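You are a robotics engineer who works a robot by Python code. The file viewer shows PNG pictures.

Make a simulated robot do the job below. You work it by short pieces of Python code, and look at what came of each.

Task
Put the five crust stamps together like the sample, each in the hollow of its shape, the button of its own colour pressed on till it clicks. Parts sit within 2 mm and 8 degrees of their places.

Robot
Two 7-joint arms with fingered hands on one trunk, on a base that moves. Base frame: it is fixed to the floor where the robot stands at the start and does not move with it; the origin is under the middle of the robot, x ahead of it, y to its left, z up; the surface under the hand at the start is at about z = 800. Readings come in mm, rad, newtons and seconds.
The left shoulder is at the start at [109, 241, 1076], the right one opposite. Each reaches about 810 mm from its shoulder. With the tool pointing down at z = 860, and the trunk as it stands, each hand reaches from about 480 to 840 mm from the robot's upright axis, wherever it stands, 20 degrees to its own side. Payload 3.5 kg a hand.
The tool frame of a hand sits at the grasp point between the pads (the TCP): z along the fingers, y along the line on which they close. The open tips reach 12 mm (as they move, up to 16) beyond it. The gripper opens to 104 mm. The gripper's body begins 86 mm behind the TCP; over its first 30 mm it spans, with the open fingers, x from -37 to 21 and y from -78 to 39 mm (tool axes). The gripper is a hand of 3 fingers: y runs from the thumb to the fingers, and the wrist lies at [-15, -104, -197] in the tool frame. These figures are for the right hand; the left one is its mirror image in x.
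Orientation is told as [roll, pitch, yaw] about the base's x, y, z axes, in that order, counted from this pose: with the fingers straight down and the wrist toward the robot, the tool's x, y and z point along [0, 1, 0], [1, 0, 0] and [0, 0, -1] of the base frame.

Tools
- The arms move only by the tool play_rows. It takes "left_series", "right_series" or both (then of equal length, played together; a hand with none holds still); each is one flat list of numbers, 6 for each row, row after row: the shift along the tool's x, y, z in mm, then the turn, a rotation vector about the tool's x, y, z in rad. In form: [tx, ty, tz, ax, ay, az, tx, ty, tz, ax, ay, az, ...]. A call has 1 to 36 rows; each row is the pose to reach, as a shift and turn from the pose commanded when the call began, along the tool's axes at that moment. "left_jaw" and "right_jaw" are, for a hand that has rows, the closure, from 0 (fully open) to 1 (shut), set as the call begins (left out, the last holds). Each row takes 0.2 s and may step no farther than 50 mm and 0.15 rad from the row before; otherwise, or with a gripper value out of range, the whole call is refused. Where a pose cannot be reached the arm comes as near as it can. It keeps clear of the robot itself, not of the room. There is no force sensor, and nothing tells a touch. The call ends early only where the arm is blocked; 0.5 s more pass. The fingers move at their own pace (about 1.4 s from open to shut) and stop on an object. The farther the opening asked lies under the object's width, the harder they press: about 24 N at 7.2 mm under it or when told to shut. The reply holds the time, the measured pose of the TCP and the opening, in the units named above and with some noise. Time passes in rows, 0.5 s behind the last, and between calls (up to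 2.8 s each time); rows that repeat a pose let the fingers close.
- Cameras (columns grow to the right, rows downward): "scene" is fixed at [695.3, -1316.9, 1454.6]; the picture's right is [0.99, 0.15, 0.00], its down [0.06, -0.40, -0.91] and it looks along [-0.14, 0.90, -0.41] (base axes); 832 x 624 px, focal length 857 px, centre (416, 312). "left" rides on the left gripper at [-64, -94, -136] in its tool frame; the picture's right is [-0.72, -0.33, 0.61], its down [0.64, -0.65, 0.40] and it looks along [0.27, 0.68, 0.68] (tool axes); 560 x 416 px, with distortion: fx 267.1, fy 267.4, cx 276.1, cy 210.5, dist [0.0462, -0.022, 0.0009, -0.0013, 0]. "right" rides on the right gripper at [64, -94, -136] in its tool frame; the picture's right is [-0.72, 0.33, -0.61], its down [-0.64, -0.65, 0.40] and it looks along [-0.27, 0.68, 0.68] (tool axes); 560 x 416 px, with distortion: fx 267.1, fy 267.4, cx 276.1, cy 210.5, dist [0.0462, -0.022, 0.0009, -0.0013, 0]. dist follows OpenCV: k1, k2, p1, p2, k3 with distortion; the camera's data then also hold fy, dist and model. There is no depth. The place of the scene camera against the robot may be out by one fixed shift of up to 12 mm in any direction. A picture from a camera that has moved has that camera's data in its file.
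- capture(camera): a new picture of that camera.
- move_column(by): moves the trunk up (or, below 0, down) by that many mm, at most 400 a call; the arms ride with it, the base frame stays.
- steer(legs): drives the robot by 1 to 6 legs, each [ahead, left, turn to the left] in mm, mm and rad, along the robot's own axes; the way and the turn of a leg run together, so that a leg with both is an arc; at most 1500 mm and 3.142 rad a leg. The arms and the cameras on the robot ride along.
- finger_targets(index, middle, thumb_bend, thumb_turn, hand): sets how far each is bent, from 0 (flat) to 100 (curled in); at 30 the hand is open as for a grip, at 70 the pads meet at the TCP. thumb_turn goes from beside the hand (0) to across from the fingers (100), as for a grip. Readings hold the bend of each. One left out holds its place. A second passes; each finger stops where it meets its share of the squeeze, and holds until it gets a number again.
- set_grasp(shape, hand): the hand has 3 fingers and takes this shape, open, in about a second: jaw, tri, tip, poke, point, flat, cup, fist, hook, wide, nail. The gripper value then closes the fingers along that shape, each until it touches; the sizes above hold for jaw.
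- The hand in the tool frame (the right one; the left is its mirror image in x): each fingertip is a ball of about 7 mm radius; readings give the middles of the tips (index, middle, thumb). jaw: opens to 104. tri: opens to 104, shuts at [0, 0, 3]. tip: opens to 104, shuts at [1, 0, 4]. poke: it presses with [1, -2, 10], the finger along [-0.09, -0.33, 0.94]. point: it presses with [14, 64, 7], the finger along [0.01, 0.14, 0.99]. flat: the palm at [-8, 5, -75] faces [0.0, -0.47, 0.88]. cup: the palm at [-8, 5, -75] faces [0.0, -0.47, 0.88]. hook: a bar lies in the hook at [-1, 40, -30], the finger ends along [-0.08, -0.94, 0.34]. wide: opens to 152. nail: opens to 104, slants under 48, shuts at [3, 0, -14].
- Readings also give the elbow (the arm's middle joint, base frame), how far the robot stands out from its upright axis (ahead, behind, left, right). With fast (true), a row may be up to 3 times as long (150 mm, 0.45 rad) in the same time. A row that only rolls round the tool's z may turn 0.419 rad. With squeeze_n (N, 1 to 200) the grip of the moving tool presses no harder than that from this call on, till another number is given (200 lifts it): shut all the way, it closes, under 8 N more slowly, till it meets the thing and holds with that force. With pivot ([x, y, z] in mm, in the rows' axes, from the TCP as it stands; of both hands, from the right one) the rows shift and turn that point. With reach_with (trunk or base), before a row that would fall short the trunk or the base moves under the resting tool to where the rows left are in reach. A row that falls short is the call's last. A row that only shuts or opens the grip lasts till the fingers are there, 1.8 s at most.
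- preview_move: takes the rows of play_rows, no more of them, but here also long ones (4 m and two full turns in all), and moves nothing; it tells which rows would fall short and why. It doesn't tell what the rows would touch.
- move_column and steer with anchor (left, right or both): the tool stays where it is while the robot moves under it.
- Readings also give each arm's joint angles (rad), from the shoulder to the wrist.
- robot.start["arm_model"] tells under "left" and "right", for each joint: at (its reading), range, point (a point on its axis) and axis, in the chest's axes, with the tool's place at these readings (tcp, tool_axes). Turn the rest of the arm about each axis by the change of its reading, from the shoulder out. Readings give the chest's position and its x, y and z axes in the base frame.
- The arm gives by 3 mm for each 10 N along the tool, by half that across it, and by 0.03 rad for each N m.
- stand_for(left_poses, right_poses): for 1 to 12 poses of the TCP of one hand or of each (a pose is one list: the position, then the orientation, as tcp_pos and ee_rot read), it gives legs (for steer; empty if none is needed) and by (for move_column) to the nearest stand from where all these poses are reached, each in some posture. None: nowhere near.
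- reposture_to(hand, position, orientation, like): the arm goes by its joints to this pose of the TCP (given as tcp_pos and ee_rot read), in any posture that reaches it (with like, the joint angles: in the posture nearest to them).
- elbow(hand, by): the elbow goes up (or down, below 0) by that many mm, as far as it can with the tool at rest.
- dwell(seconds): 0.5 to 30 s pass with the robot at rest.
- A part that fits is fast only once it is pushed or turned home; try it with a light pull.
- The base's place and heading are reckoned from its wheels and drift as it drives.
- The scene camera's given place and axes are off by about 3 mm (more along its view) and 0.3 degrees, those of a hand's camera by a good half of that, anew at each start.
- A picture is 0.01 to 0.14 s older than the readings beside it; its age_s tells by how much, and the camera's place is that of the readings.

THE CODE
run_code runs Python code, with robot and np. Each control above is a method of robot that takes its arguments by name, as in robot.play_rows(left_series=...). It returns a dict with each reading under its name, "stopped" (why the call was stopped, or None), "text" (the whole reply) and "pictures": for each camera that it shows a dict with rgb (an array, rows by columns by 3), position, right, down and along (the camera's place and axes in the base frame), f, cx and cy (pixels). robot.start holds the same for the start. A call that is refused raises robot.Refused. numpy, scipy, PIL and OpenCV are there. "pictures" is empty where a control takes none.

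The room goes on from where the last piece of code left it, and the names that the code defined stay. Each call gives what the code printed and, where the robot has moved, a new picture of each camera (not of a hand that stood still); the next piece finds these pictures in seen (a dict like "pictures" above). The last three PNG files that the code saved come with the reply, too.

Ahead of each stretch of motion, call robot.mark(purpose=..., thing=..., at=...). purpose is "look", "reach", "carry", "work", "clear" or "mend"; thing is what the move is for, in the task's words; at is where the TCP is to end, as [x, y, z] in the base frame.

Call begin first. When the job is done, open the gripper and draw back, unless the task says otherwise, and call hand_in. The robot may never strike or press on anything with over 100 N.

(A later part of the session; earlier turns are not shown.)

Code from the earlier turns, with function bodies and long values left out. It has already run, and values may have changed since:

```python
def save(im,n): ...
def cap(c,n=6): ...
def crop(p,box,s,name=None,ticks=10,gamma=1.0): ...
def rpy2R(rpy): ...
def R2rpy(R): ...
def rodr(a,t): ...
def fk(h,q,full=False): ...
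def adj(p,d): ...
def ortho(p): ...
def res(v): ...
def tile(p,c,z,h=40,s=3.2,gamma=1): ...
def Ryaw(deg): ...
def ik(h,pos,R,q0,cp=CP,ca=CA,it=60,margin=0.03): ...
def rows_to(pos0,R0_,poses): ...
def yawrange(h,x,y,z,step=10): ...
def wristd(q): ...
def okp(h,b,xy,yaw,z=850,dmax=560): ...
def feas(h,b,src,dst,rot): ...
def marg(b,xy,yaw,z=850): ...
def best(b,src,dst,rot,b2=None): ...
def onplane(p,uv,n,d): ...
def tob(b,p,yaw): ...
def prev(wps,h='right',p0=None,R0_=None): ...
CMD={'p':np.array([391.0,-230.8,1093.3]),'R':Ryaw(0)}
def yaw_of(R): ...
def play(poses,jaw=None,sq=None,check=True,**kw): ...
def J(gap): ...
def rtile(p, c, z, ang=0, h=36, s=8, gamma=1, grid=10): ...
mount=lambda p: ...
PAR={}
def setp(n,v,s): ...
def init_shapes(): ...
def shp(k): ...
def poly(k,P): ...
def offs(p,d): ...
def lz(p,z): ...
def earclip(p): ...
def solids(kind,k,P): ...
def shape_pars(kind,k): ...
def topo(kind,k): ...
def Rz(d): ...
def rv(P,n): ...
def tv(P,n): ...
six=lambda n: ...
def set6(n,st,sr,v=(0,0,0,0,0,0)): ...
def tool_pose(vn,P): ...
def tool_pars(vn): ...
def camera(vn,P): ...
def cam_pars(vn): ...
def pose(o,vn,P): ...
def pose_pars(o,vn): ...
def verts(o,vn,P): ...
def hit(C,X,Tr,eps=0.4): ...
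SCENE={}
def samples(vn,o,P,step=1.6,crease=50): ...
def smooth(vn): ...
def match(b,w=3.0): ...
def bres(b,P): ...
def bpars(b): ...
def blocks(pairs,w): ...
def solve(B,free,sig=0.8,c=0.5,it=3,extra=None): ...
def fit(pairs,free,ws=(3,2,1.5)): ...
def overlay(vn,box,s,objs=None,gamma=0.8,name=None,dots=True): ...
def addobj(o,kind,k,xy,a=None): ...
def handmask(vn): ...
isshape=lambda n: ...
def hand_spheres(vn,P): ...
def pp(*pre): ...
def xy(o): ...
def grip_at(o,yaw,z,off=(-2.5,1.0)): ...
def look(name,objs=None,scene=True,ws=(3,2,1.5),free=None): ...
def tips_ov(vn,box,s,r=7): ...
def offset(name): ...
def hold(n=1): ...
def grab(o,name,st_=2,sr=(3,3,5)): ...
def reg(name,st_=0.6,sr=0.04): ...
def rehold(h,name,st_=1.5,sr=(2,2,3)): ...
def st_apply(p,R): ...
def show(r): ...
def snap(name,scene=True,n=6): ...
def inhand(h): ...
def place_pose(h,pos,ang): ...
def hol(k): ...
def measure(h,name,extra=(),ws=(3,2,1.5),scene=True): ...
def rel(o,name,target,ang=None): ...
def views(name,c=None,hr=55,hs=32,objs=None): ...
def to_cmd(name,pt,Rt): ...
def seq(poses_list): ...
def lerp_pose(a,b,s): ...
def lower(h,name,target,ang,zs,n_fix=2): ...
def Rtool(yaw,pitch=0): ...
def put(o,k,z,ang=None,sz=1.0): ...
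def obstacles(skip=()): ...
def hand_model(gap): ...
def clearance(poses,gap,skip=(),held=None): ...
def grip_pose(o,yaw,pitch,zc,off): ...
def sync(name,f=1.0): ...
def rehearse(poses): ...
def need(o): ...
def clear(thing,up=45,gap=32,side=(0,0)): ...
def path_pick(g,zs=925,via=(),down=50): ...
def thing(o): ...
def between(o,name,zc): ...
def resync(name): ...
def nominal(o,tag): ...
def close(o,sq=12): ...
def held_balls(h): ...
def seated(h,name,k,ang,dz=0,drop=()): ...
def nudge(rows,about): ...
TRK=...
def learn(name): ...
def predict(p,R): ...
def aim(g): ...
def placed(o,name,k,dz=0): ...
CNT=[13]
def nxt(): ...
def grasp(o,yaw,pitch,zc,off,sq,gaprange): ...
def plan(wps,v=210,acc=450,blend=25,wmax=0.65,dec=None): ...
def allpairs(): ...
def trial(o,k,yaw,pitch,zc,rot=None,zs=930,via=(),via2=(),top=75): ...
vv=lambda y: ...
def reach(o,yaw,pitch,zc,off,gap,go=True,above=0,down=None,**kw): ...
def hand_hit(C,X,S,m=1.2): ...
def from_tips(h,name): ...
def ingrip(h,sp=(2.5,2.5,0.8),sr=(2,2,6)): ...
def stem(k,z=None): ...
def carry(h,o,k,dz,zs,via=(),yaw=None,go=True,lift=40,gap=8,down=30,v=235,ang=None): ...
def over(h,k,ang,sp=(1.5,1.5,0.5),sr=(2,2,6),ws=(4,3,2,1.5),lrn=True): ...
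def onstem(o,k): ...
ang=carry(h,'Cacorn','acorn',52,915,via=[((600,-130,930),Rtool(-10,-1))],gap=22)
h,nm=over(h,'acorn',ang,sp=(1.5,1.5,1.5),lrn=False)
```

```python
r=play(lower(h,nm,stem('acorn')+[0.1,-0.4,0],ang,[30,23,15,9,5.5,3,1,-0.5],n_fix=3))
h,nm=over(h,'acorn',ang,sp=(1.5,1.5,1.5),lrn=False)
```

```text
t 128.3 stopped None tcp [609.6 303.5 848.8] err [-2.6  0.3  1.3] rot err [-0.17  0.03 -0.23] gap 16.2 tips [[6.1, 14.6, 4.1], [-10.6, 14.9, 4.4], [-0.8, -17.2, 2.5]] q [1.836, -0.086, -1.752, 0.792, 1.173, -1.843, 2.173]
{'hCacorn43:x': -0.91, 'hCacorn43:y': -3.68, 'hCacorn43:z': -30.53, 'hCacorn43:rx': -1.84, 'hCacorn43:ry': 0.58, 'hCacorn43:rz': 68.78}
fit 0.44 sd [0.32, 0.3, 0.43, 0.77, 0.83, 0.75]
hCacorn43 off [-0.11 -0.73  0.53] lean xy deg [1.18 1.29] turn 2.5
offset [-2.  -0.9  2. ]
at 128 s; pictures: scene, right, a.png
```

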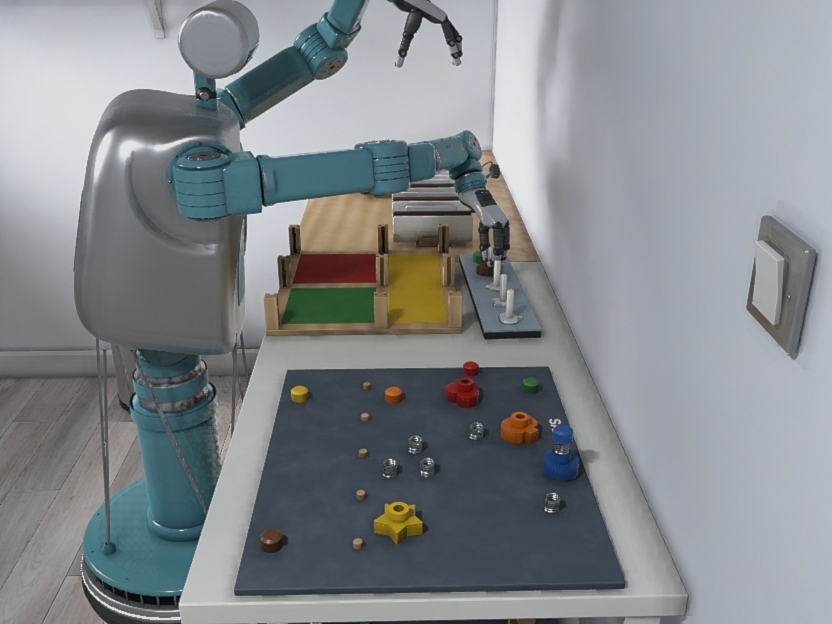

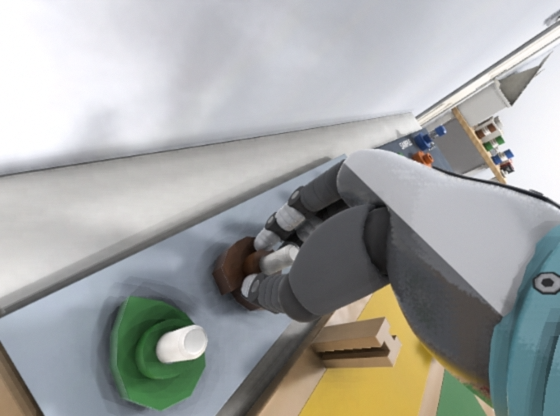

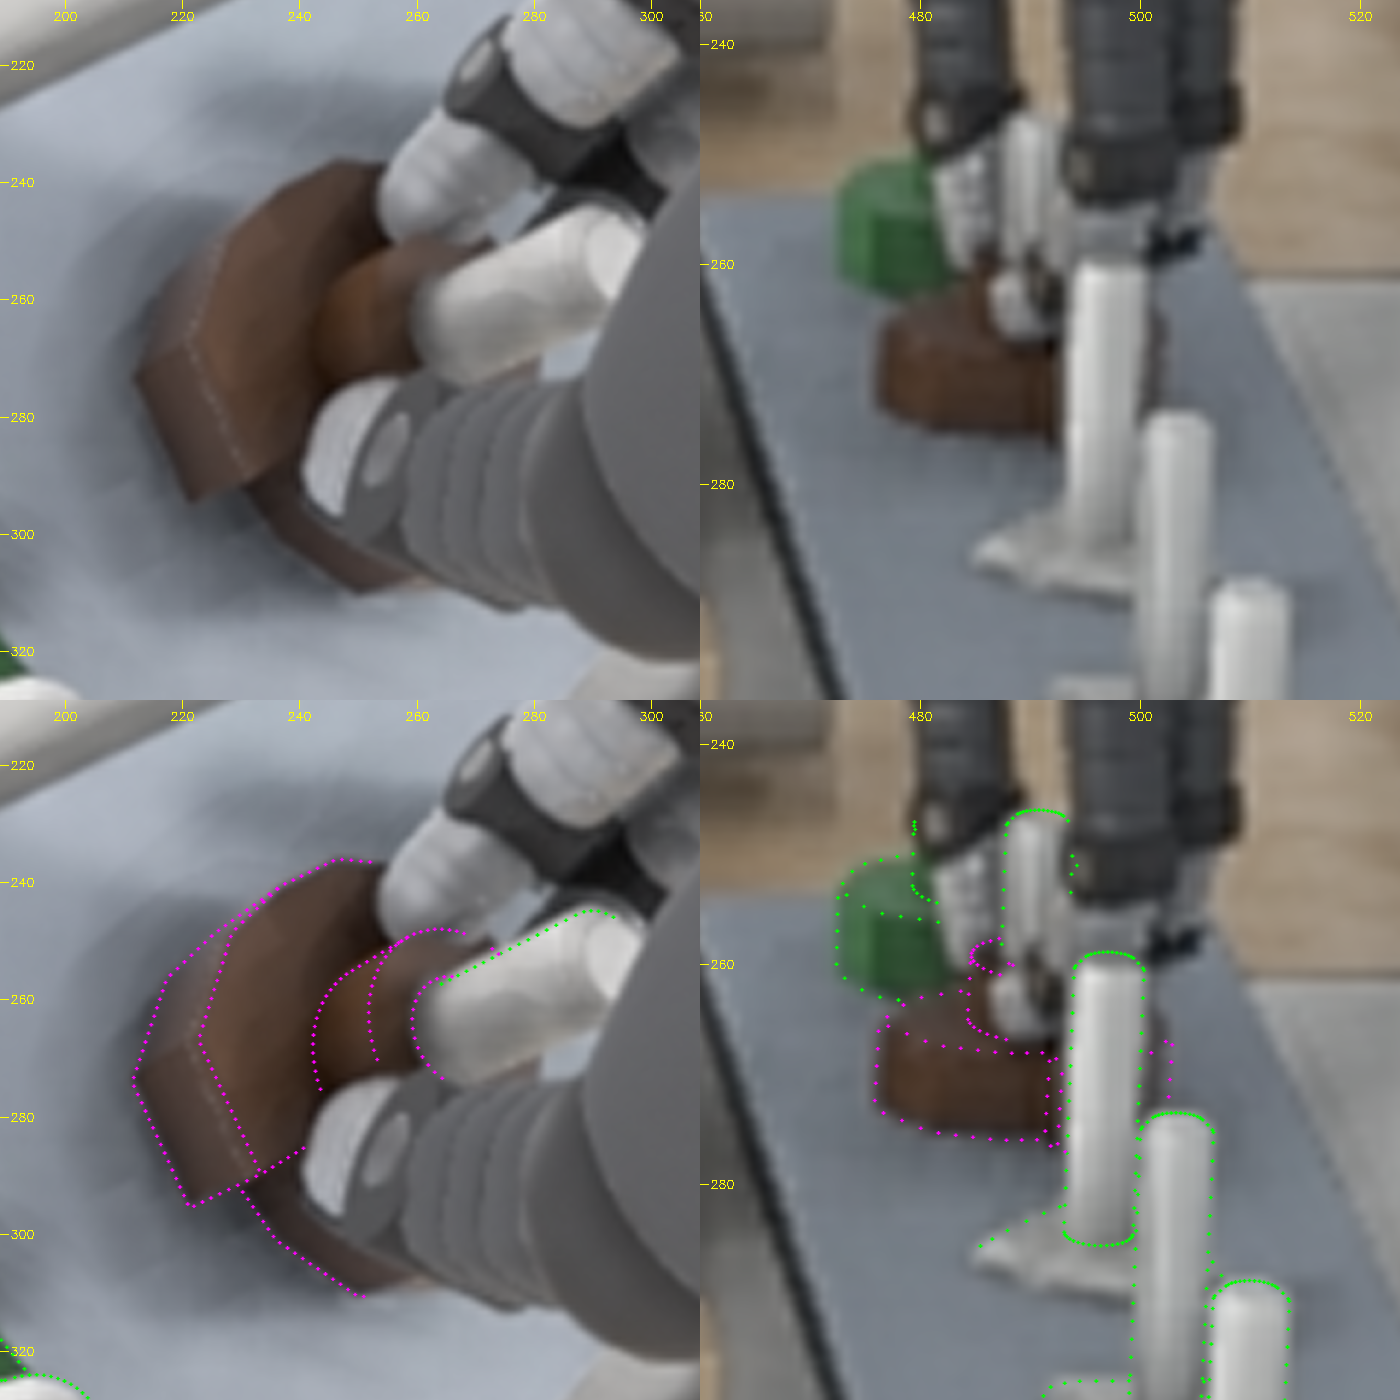

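```python
import inspect
put('Cacorn','acorn',0.5,ang,sz=1.5); onstem('tCacorn','acorn'); r=clear('acorn cutter',up=55,gap=42); placed('tCacorn',nxt(),'acorn')
```

```text
t 131.1 stopped None tcp [608.9 303.7 903.3] err [-3.3  0.5  0.8] rot err [-0.17  0.03 -0.23] gap 39.4 tips [[6.2, 27.3, 4.0], [-10.3, 28.4, 3.6], [0.4, -27.9, 3.3]] q [1.923, -0.082, -1.698, 0.794, 1.185, -1.923, 2.122]
fit 0.49 tool [609.8 303.  904.7] minus cmd [-2.5 -0.2  2.1] rpy [ 4.000e-02 -9.200e-01 -5.418e+01]
{'v44:x': 1.1, 'v44:y': -0.35, 'v44:z': -0.26, 'v44:rx': 0.0, 'v44:ry': -0.01, 'v44:rz': -0.04}
{'tCacorn:x': 607.27, 'tCacorn:y': 301.16, 'tCacorn:z': 818.4, 'tCacorn:rx': 0.11, 'tCacorn:ry': -0.03, 'tCacorn:rz': 13.93}
fit 0.42 sd [0.17, 0.23, 0.33, 0.45, 0.43, 0.78]
tCacorn off [-0.14  0.04 -0.03] lean xy deg [-0.03 -0.11] turn 1.45
offset [-2.5 -0.2  2.1] predicted [-2.8 -0.3  1.2]
at 131 s; pictures: scene, right, a.png
```

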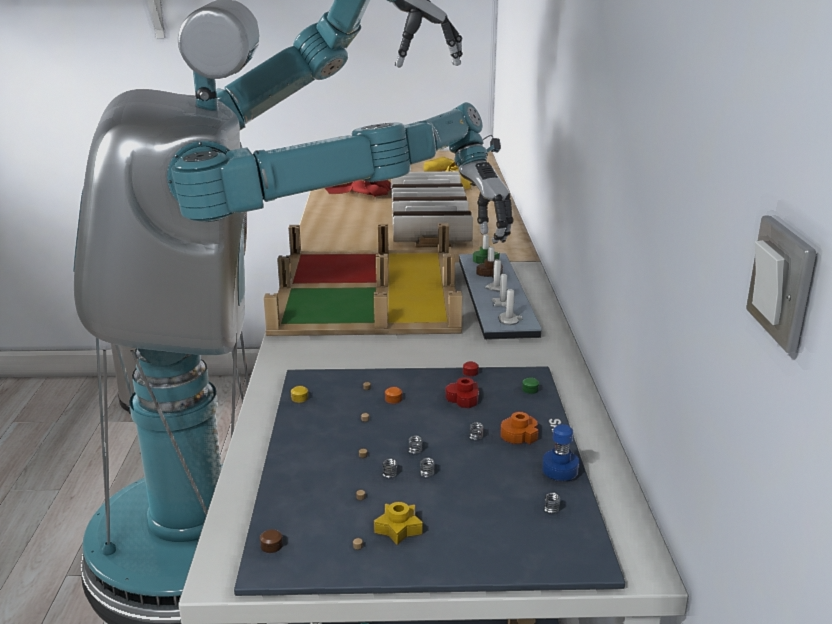

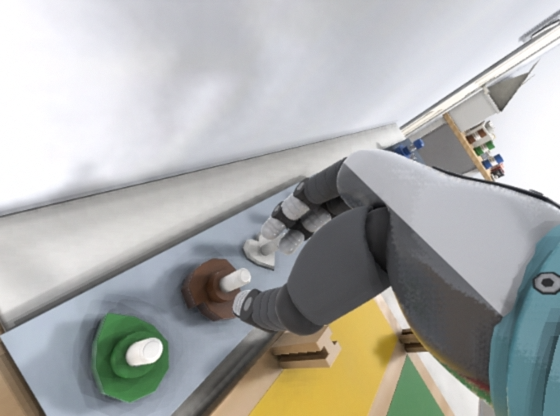

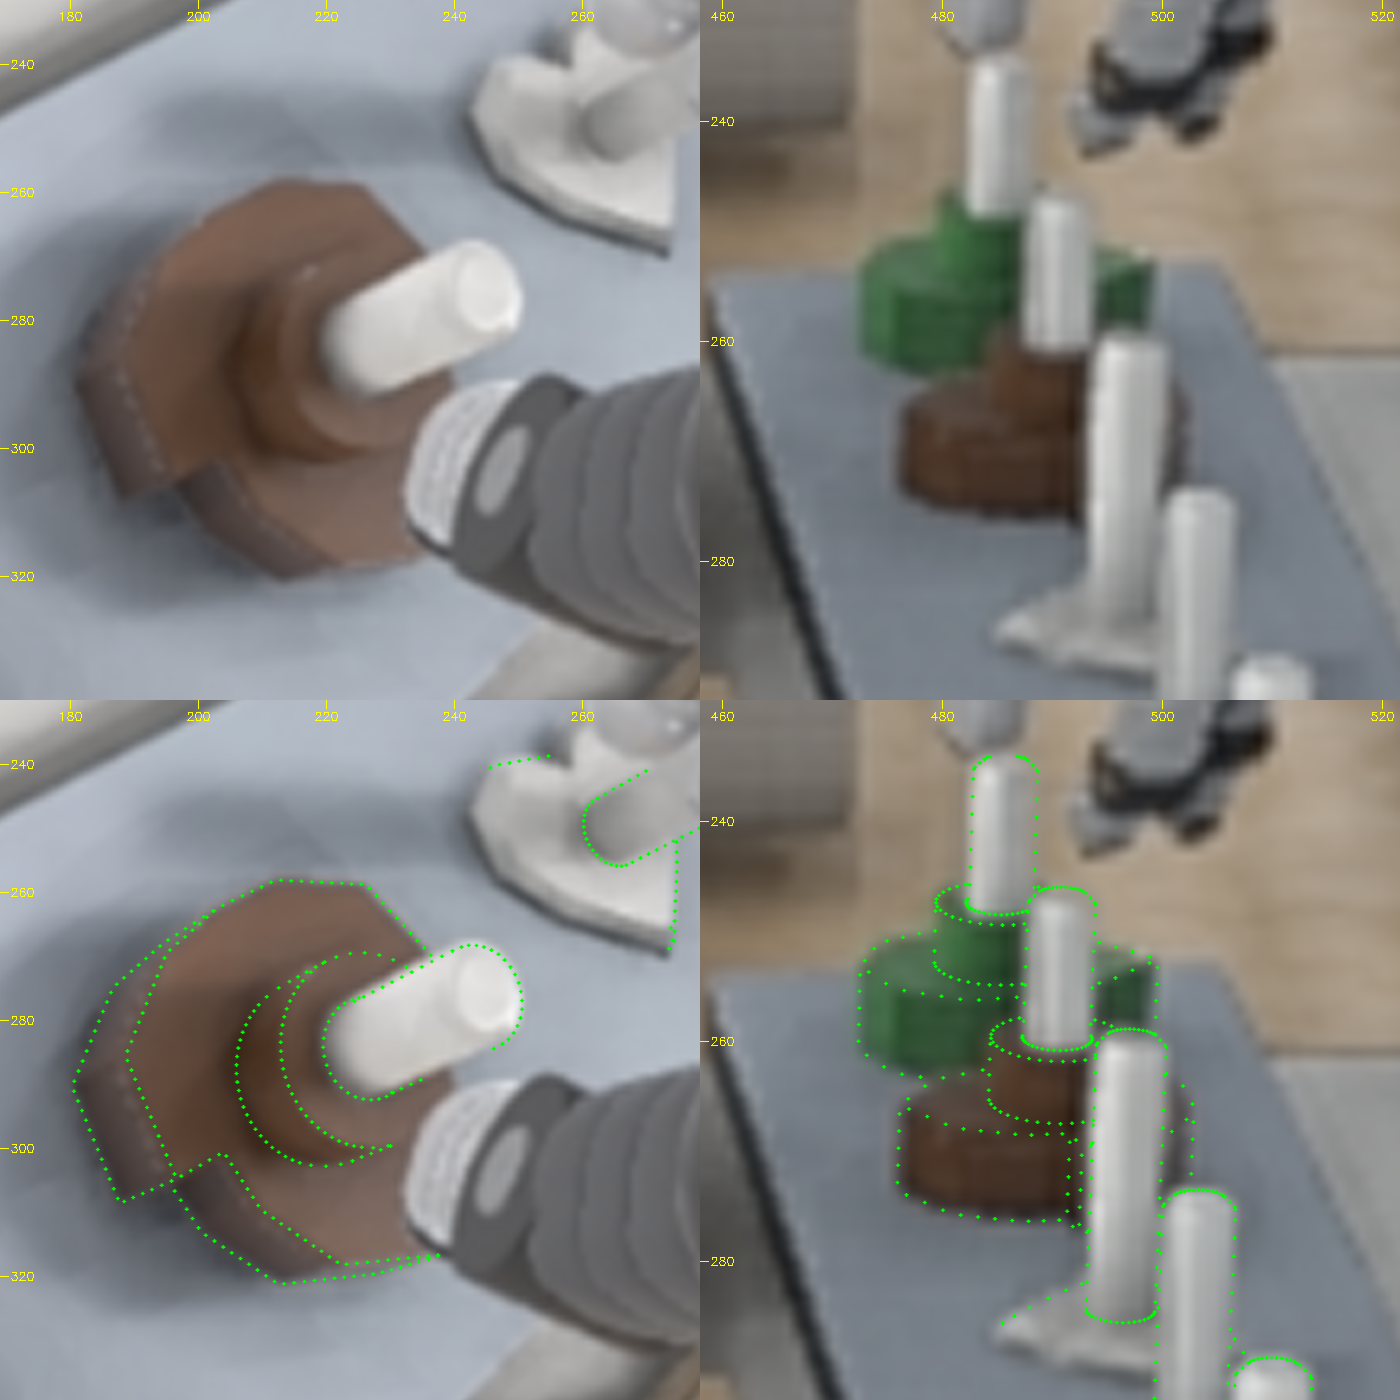

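```python
print(need('Cheart'),xy('Cheart'),CMD['p'],yaw_of(CMD['R']))
for yaw in (-85,-80,-75):
    print(yaw,trial('Cheart','heart',yaw,-2,25,zs=915))
reach('Cheart',-85,-2,25.3,(-1.3,-2),42,go=False,above=20,zs=915)
```

```text
137.7440462576388 [ 604.25572026 -192.7646483 ] [612.24613898 303.1945076  902.54161318] -53.9759177635609
-85 every row is in reach
-80 every row is in reach
-75 every row is in reach
19 [('Cheart', 14), ('tPacorn', 26), ('frame', 28), ('tPheart', 29)]
every row is in reach
at 131 s; pictures: scene
```

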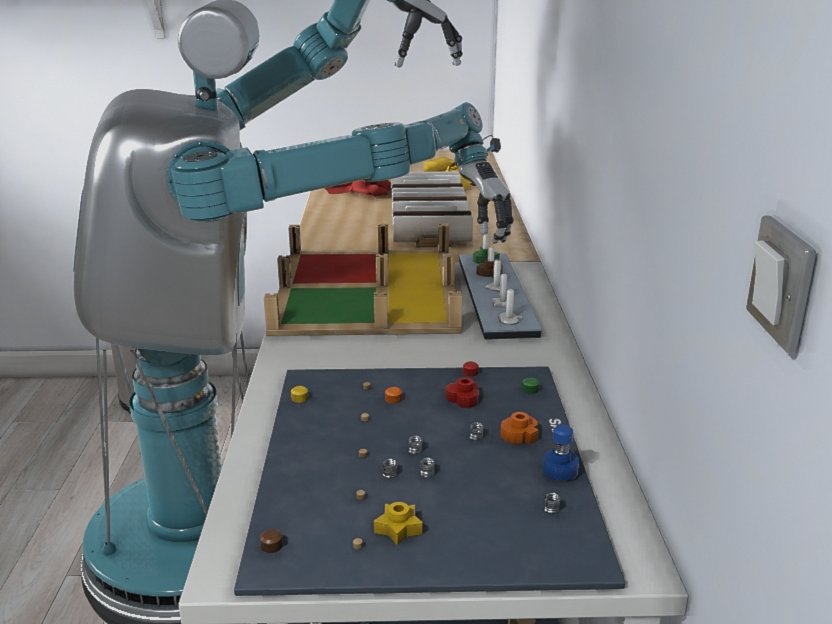

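```python
r=reach('Cheart',-85,-2,25.3,(-1.3,-2),42,go=True,above=20,zs=915)
name=nxt();look(name);learn(name);x0=xy('Cheart');o='Cheart'
fit([(v,o) for v in SCENE if o in SCENE[v] and (v[0]!='S' or v=='S0')],lambda n:n.startswith(o+':'),(2,1.5));print('moved',(xy(o)-x0).round(2));pp(o+':')
views(name,np.r_[xy(o),PAR['zmat']+20])
```

```text
19 [('Cheart', 14), ('tPacorn', 26), ('frame', 28), ('tPheart', 29)]
t 135.4 stopped None tcp [ 604.6 -193.7  859.7] err [-2.4 -0.   0.3] rot err [0.07 0.18 0.26] gap 39.5 tips [[6.2, 27.3, 4.0], [-10.3, 28.4, 3.6], [0.4, -27.9, 3.3]] q [2.325, 1.3, -2.243, 1.775, 1.157, -1.822, 2.288]
fit 0.29 tool [ 604.1 -195.2  860.1] minus cmd [-2.9 -1.5  0.6] rpy [ -0.23  -1.99 -84.71]
{'v45:x': 1.87, 'v45:y': 0.72, 'v45:z': -1.12, 'v45:rx': -0.0, 'v45:ry': 0.03, 'v45:rz': 0.05}
offset [-2.9 -1.5  0.6] predicted [-1.2 -0.8 -0.1]
moved [-0.    0.01]
{'Cheart:x': 604.25, 'Cheart:y': -192.76, 'Cheart:a': -125.26}
at 135 s; pictures: scene, right, a.png
```

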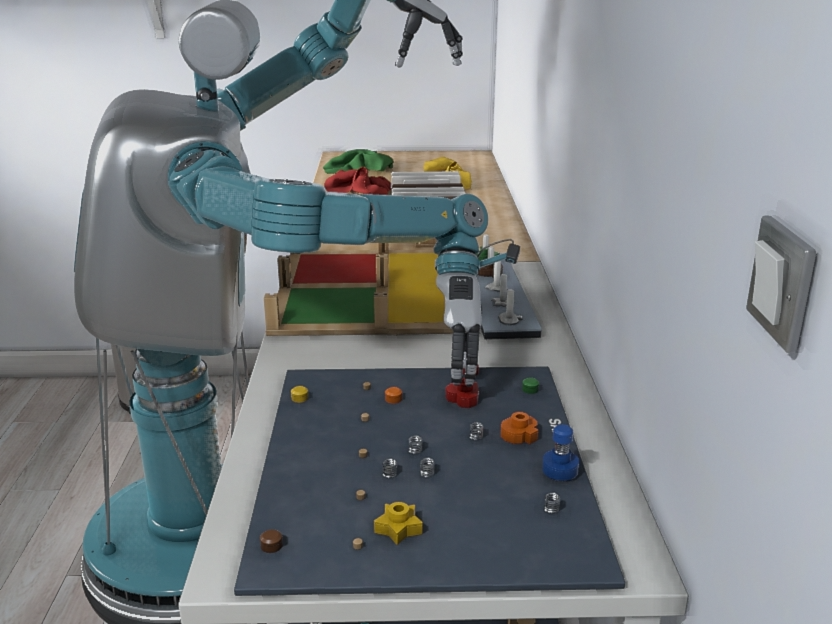

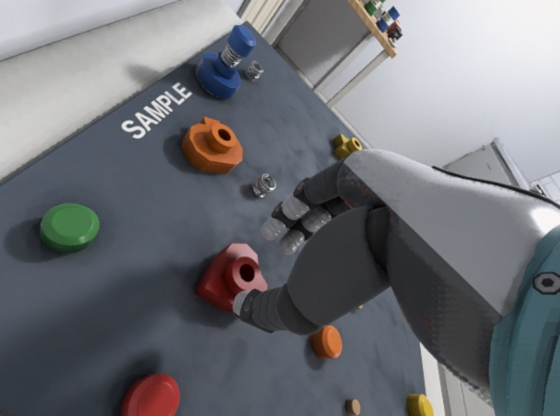

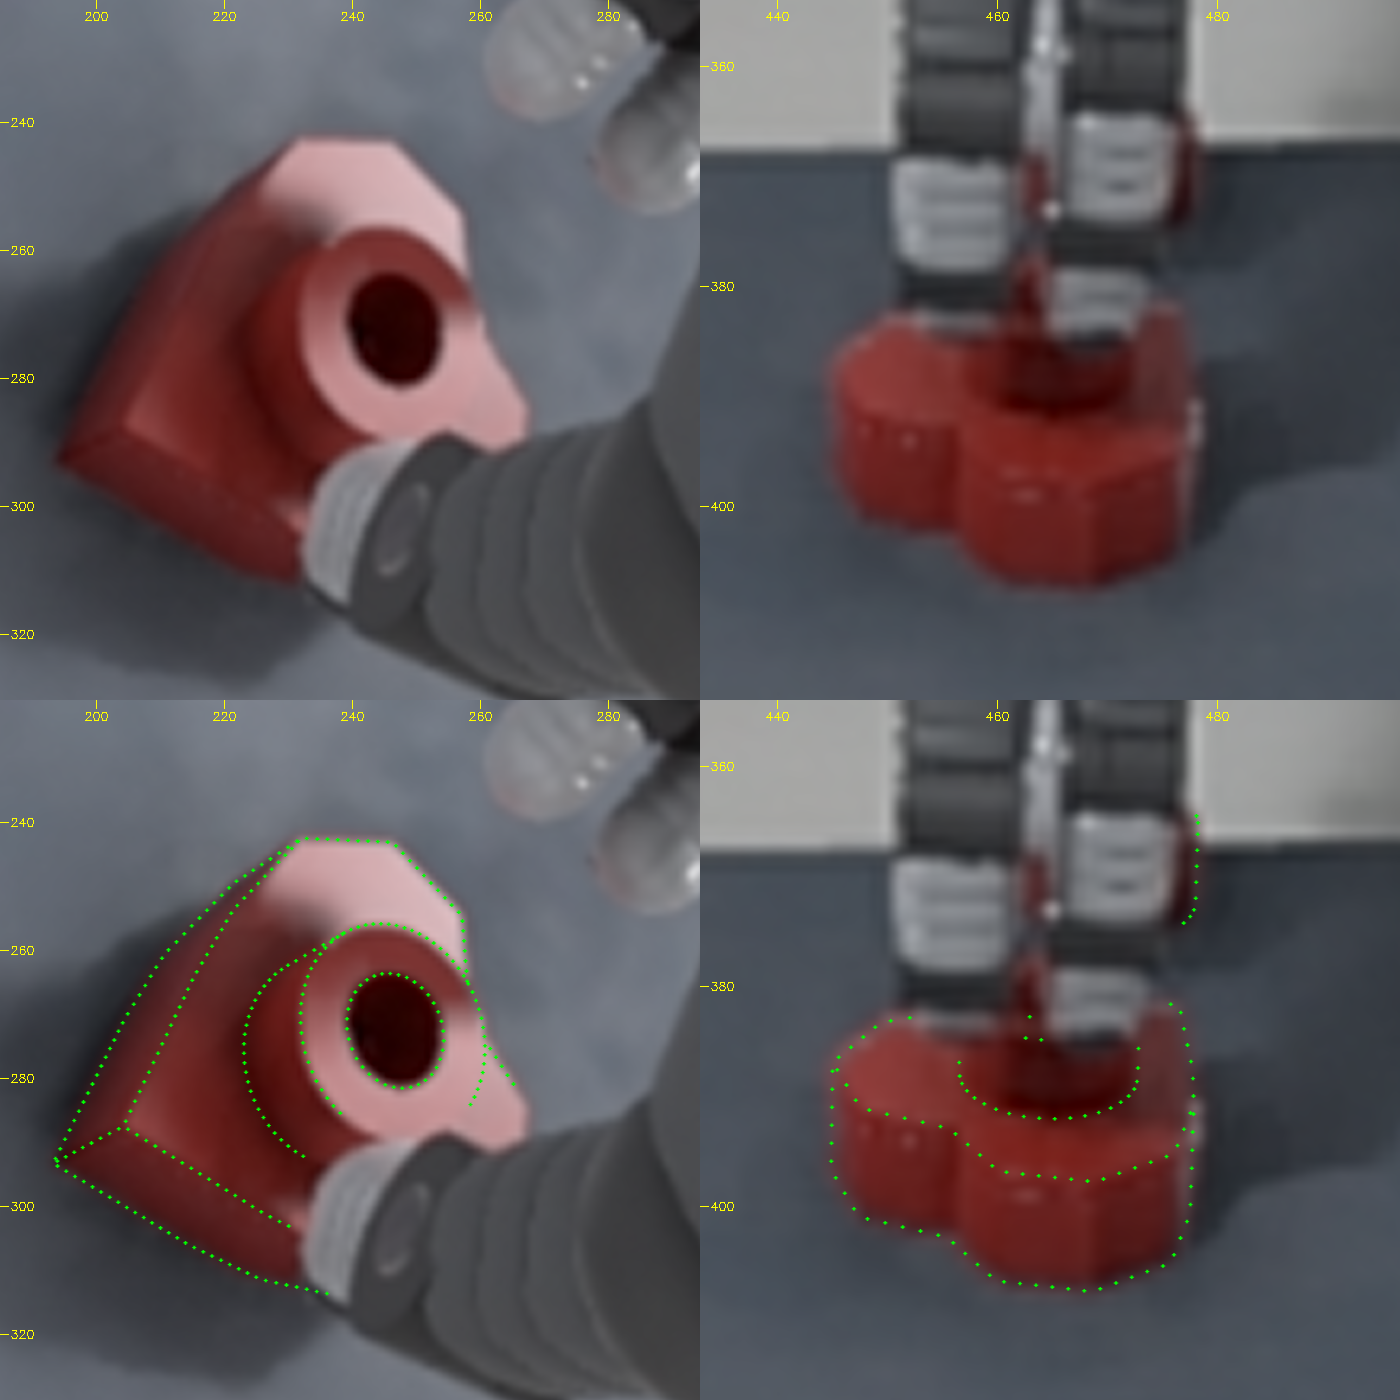

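```python
TRK.pop()
h=grasp('Cheart',-85,-2,25.3,(-1.3,-2),8,(14,27))
h=ingrip(h);learn(str(CNT[0]))
```

```text
fit 0.29 tool [ 604.1 -195.2  860.1] minus cmd [-2.9 -1.5  0.6] rpy [ -0.23  -1.99 -84.71]
{'v46:x': 1.88, 'v46:y': 0.72, 'v46:z': -1.11, 'v46:rx': -0.0, 'v46:ry': 0.03, 'v46:rz': 0.05}
offset [-2.9 -1.5  0.6] predicted [-1.2 -0.8 -0.1]
moved [-0.  0.]
{'Cheart:x': 604.25, 'Cheart:y': -192.75, 'Cheart:a': -125.28}
t 136.7 stopped None tcp [ 605.4 -192.   838.5] err [-3.2  0.9 -0.3] rot err [0.07 0.18 0.26] gap 39.5 tips [[6.2, 27.3, 4.0], [-10.3, 28.4, 3.6], [0.4, -27.9, 3.3]] q [2.267, 1.288, -2.25, 1.761, 1.148, -1.77, 2.318]
t 137.8 stopped None tcp [ 605.5 -191.9  839. ] err [-3.1  1.   0.2] rot err [0.08 0.13 0.26] gap 16.7 tips [[6.9, 14.7, 4.1], [-10.5, 13.2, 3.7], [-1.2, -20.3, 3.2]] q [2.269, 1.288, -2.25, 1.761, 1.148, -1.772, 2.318]
fit 0.32 tool [ 605.3 -194.7  839.7] minus cmd [-3.3 -1.7  0.9] rpy [ -0.15  -2.06 -84.71]
{'v47:x': -0.26, 'v47:y': -1.06, 'v47:z': -1.25, 'v47:rx': 0.02, 'v47:ry': 0.06, 'v47:rz': 0.06}
axis from tips [-0.7 -2. ]
{'hCheart47:x': -3.77, 'hCheart47:y': -0.7, 'hCheart47:z': -28.82, 'hCheart47:rx': 0.35, 'hCheart47:ry': 2.3, 'hCheart47:rz': -40.83}
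fit 0.31 sd [0.42, 0.34, 0.3, 0.67, 0.68, 1.01]
offset [-3.3 -1.7  0.9] predicted [-2.  -1.2  0.3]
at 138 s; pictures: scene, right, a.png
```

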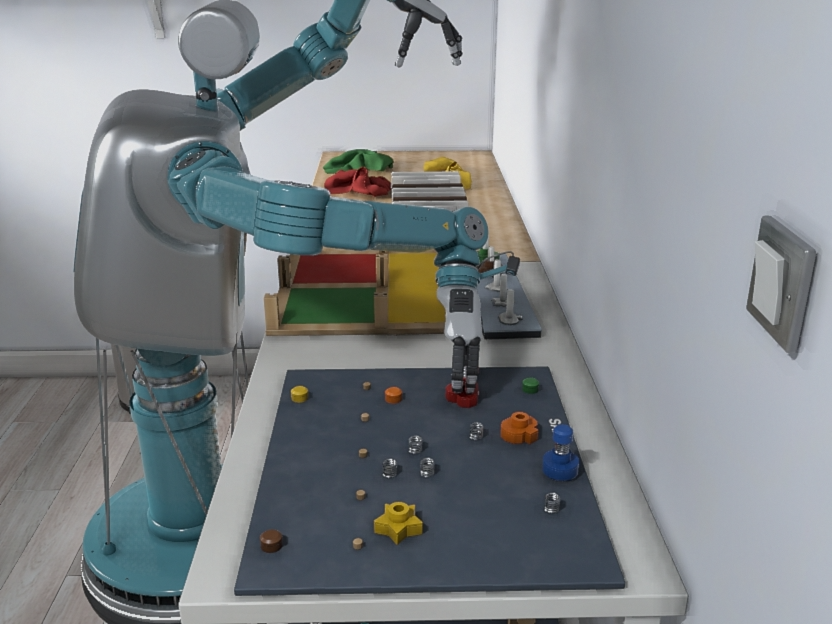

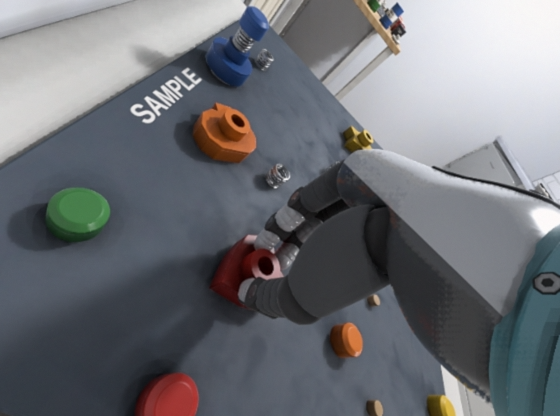

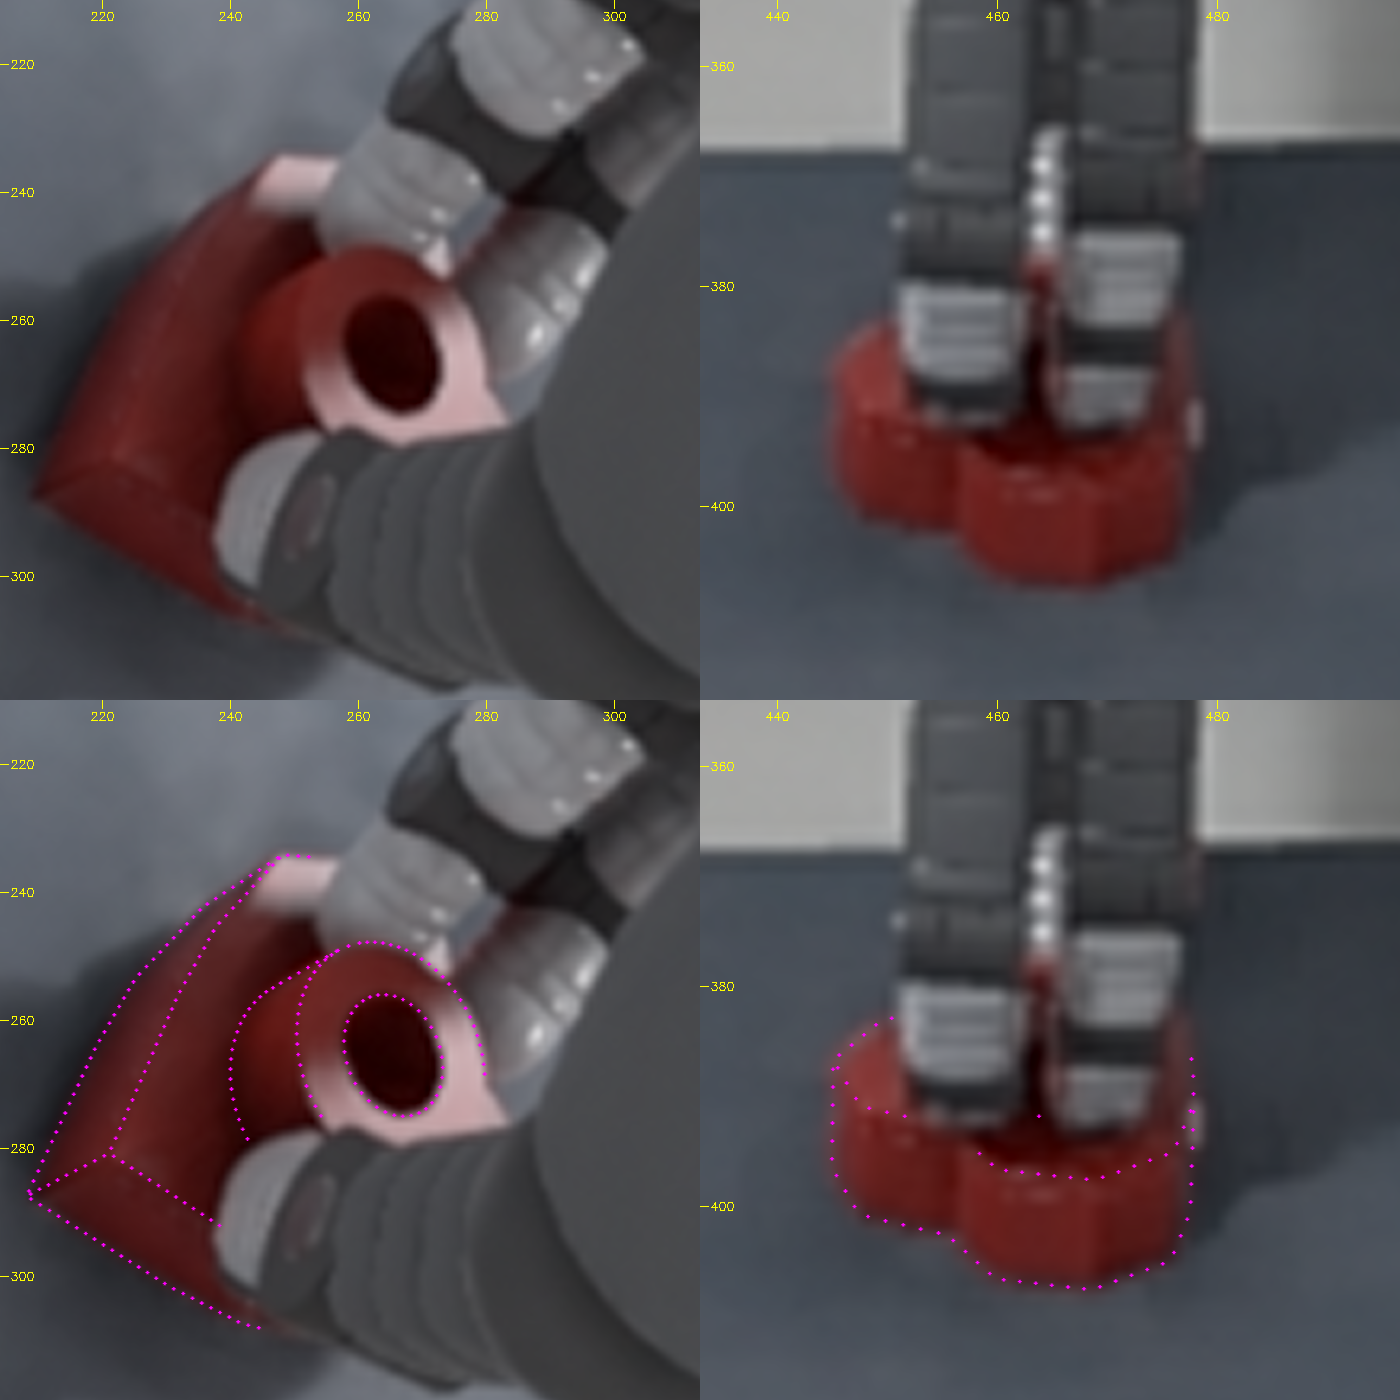

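```python
src=inspect.getsource(carry).replace("v=235,ang=None):","v=235,ang=None,sq=None):").replace("play(ps);return ang","play(ps,sq=sq);return ang")
exec(src);CARRY_SRC=src
ang=carry(h,'Cheart','heart',52,915,gap=20,go=False)
```

```text
29 place yaw 53 [('frame', 17), ('tPpumpkin', 26), ('tPstar', 27), ('tPacorn', 40)]
every row is in reach
at 138 s; pictures: scene
```

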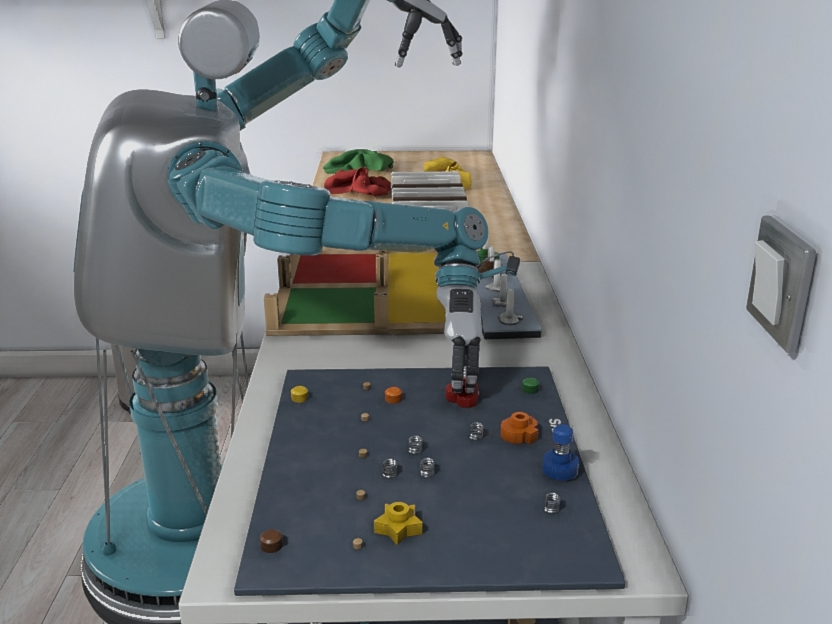

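```python
ang=carry(h,'Cheart','heart',52,915,gap=20,go=True,sq=6)
h,nm=over(h,'heart',ang)
```

```text
29 place yaw 53 [('frame', 17), ('tPpumpkin', 26), ('tPstar', 27), ('tPacorn', 40)]
t 144.2 stopped None tcp [625.1 230.1 898.5] err [-3.3 -0.6  0.7] rot err [ 0.14  0.03 -0.1 ] gap 15.1 tips [[6.0, 14.3, 4.5], [-10.7, 11.9, 3.8], [-0.9, -19.1, 3.0]] q [2.122, 0.74, -1.962, 1.655, 1.473, -0.737, 0.482]
{'hCheart48:x': -3.57, 'hCheart48:y': -1.27, 'hCheart48:z': -28.87, 'hCheart48:rx': 0.13, 'hCheart48:ry': 2.05, 'hCheart48:rz': -39.36}
fit 0.34 sd [0.19, 0.14, 0.28, 0.37, 0.46, 0.35]
hCheart48 off [-0.32 -0.17 51.92] lean xy deg [-0.43 -0.19] turn 1.41
offset [-4.3  1.2  1.5] predicted [-3.3  1.2  1.6]
at 144 s; pictures: scene, right, a.png
```

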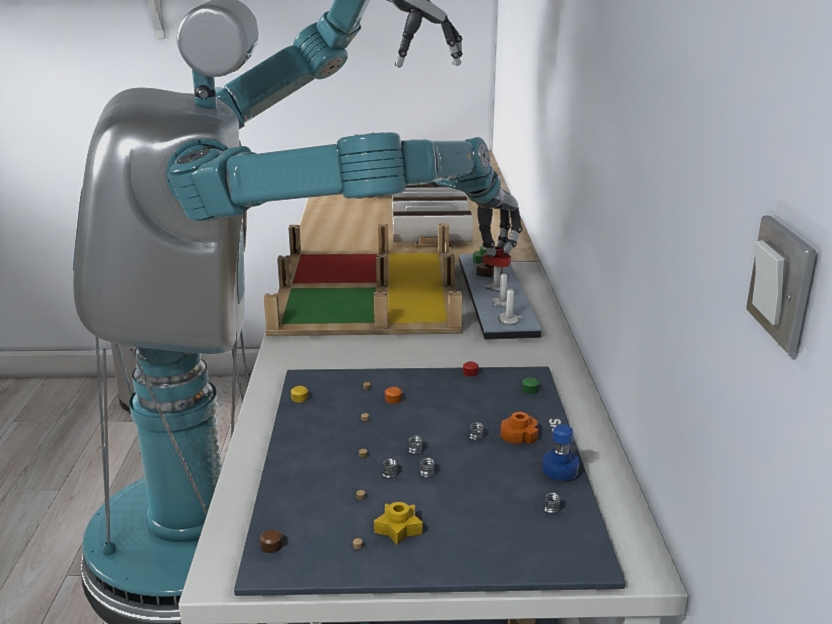

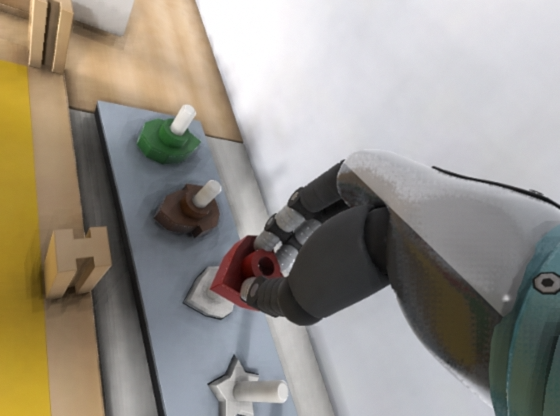

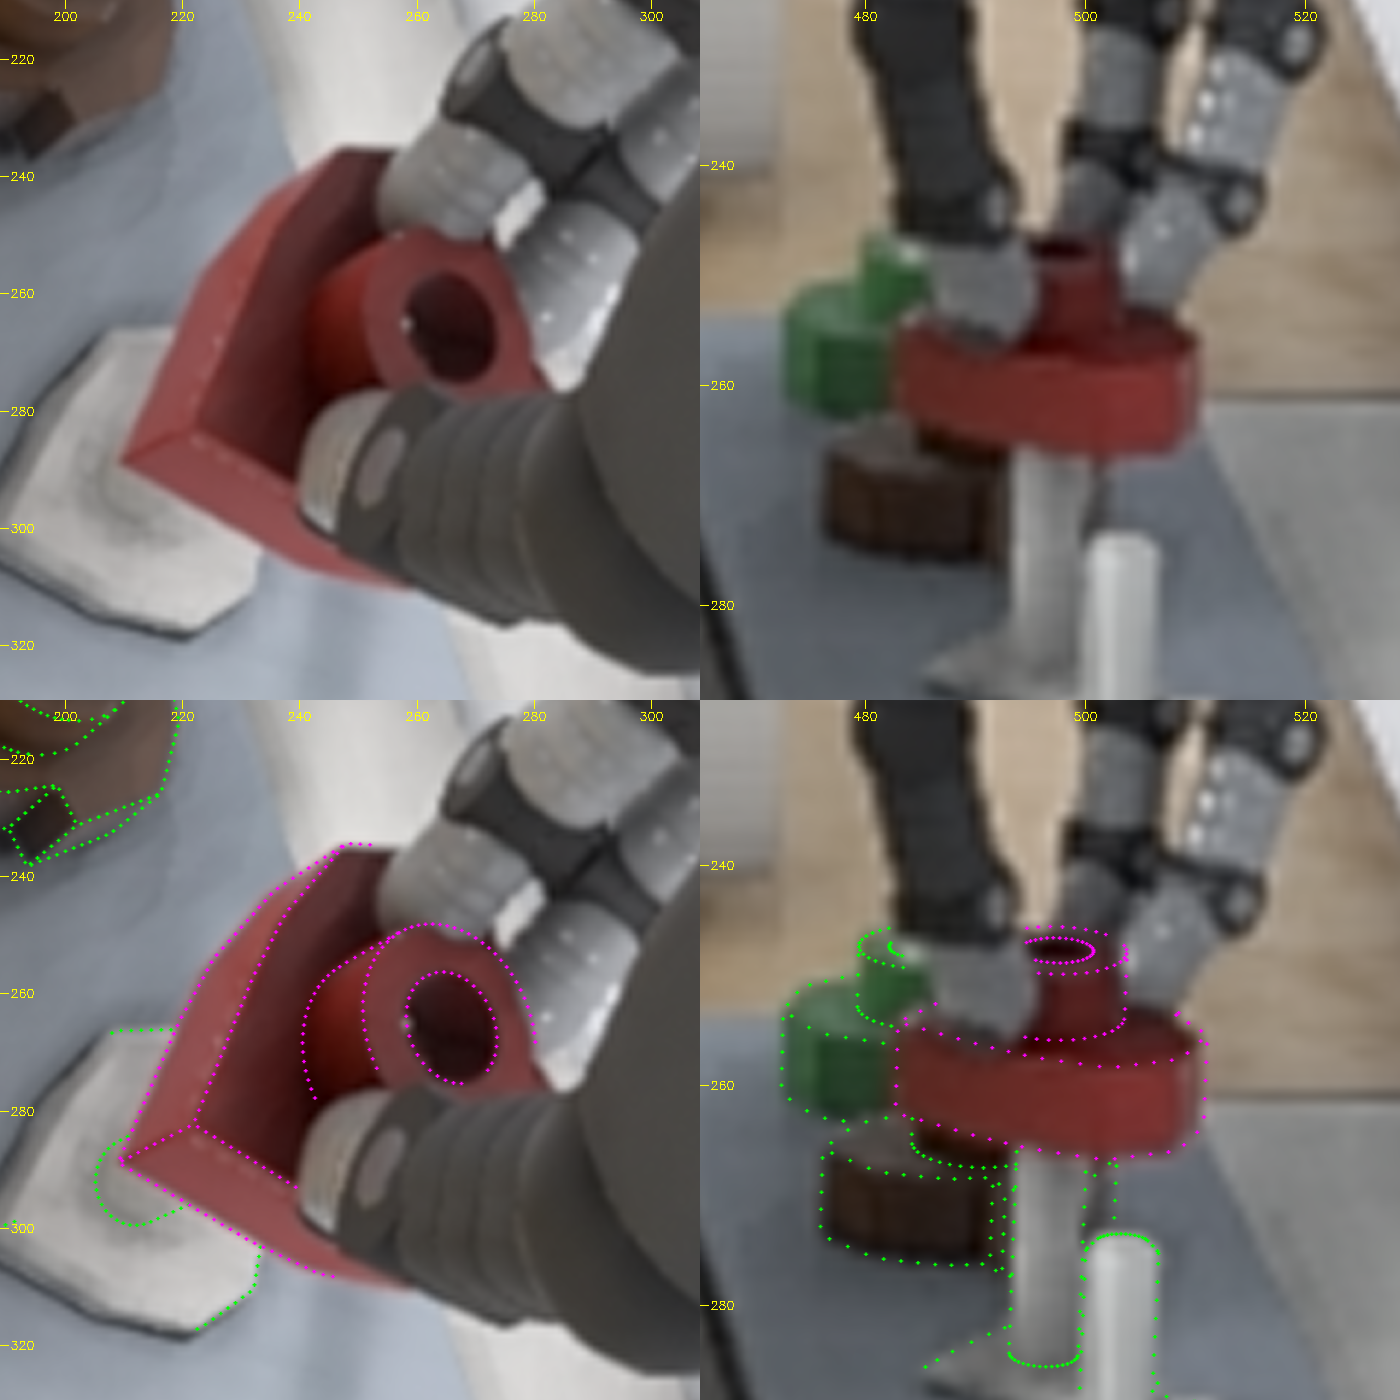

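```python
r=play(lower(h,nm,stem('heart')+[-0.15,0,0],ang,[49,45.5,42.5,40,37,34],n_fix=2))
h,nm=over(h,'heart',ang,sp=(1.5,1.5,1.5),lrn=False)
```

```text
t 145.7 stopped None tcp [627.1 229.3 880.5] err [-1.7 -1.7  0.6] rot err [0.18 0.07 0.05] gap 14.7 tips [[6.7, 14.0, 3.9], [-10.7, 11.9, 3.8], [0.8, -19.4, 2.7]] q [2.087, 0.733, -1.972, 1.646, 1.431, -0.716, 0.522]
{'hCheart49:x': -3.24, 'hCheart49:y': -0.81, 'hCheart49:z': -29.2, 'hCheart49:rx': -0.3, 'hCheart49:ry': 1.82, 'hCheart49:rz': -41.89}
fit 0.32 sd [0.23, 0.18, 0.38, 0.45, 0.52, 0.4]
hCheart49 off [ 1.37 -0.49 33.86] lean xy deg [-0.37  0.04] turn -2.44
offset [-2.6  0.1  1.7]
at 146 s; pictures: scene, right, a.png
```

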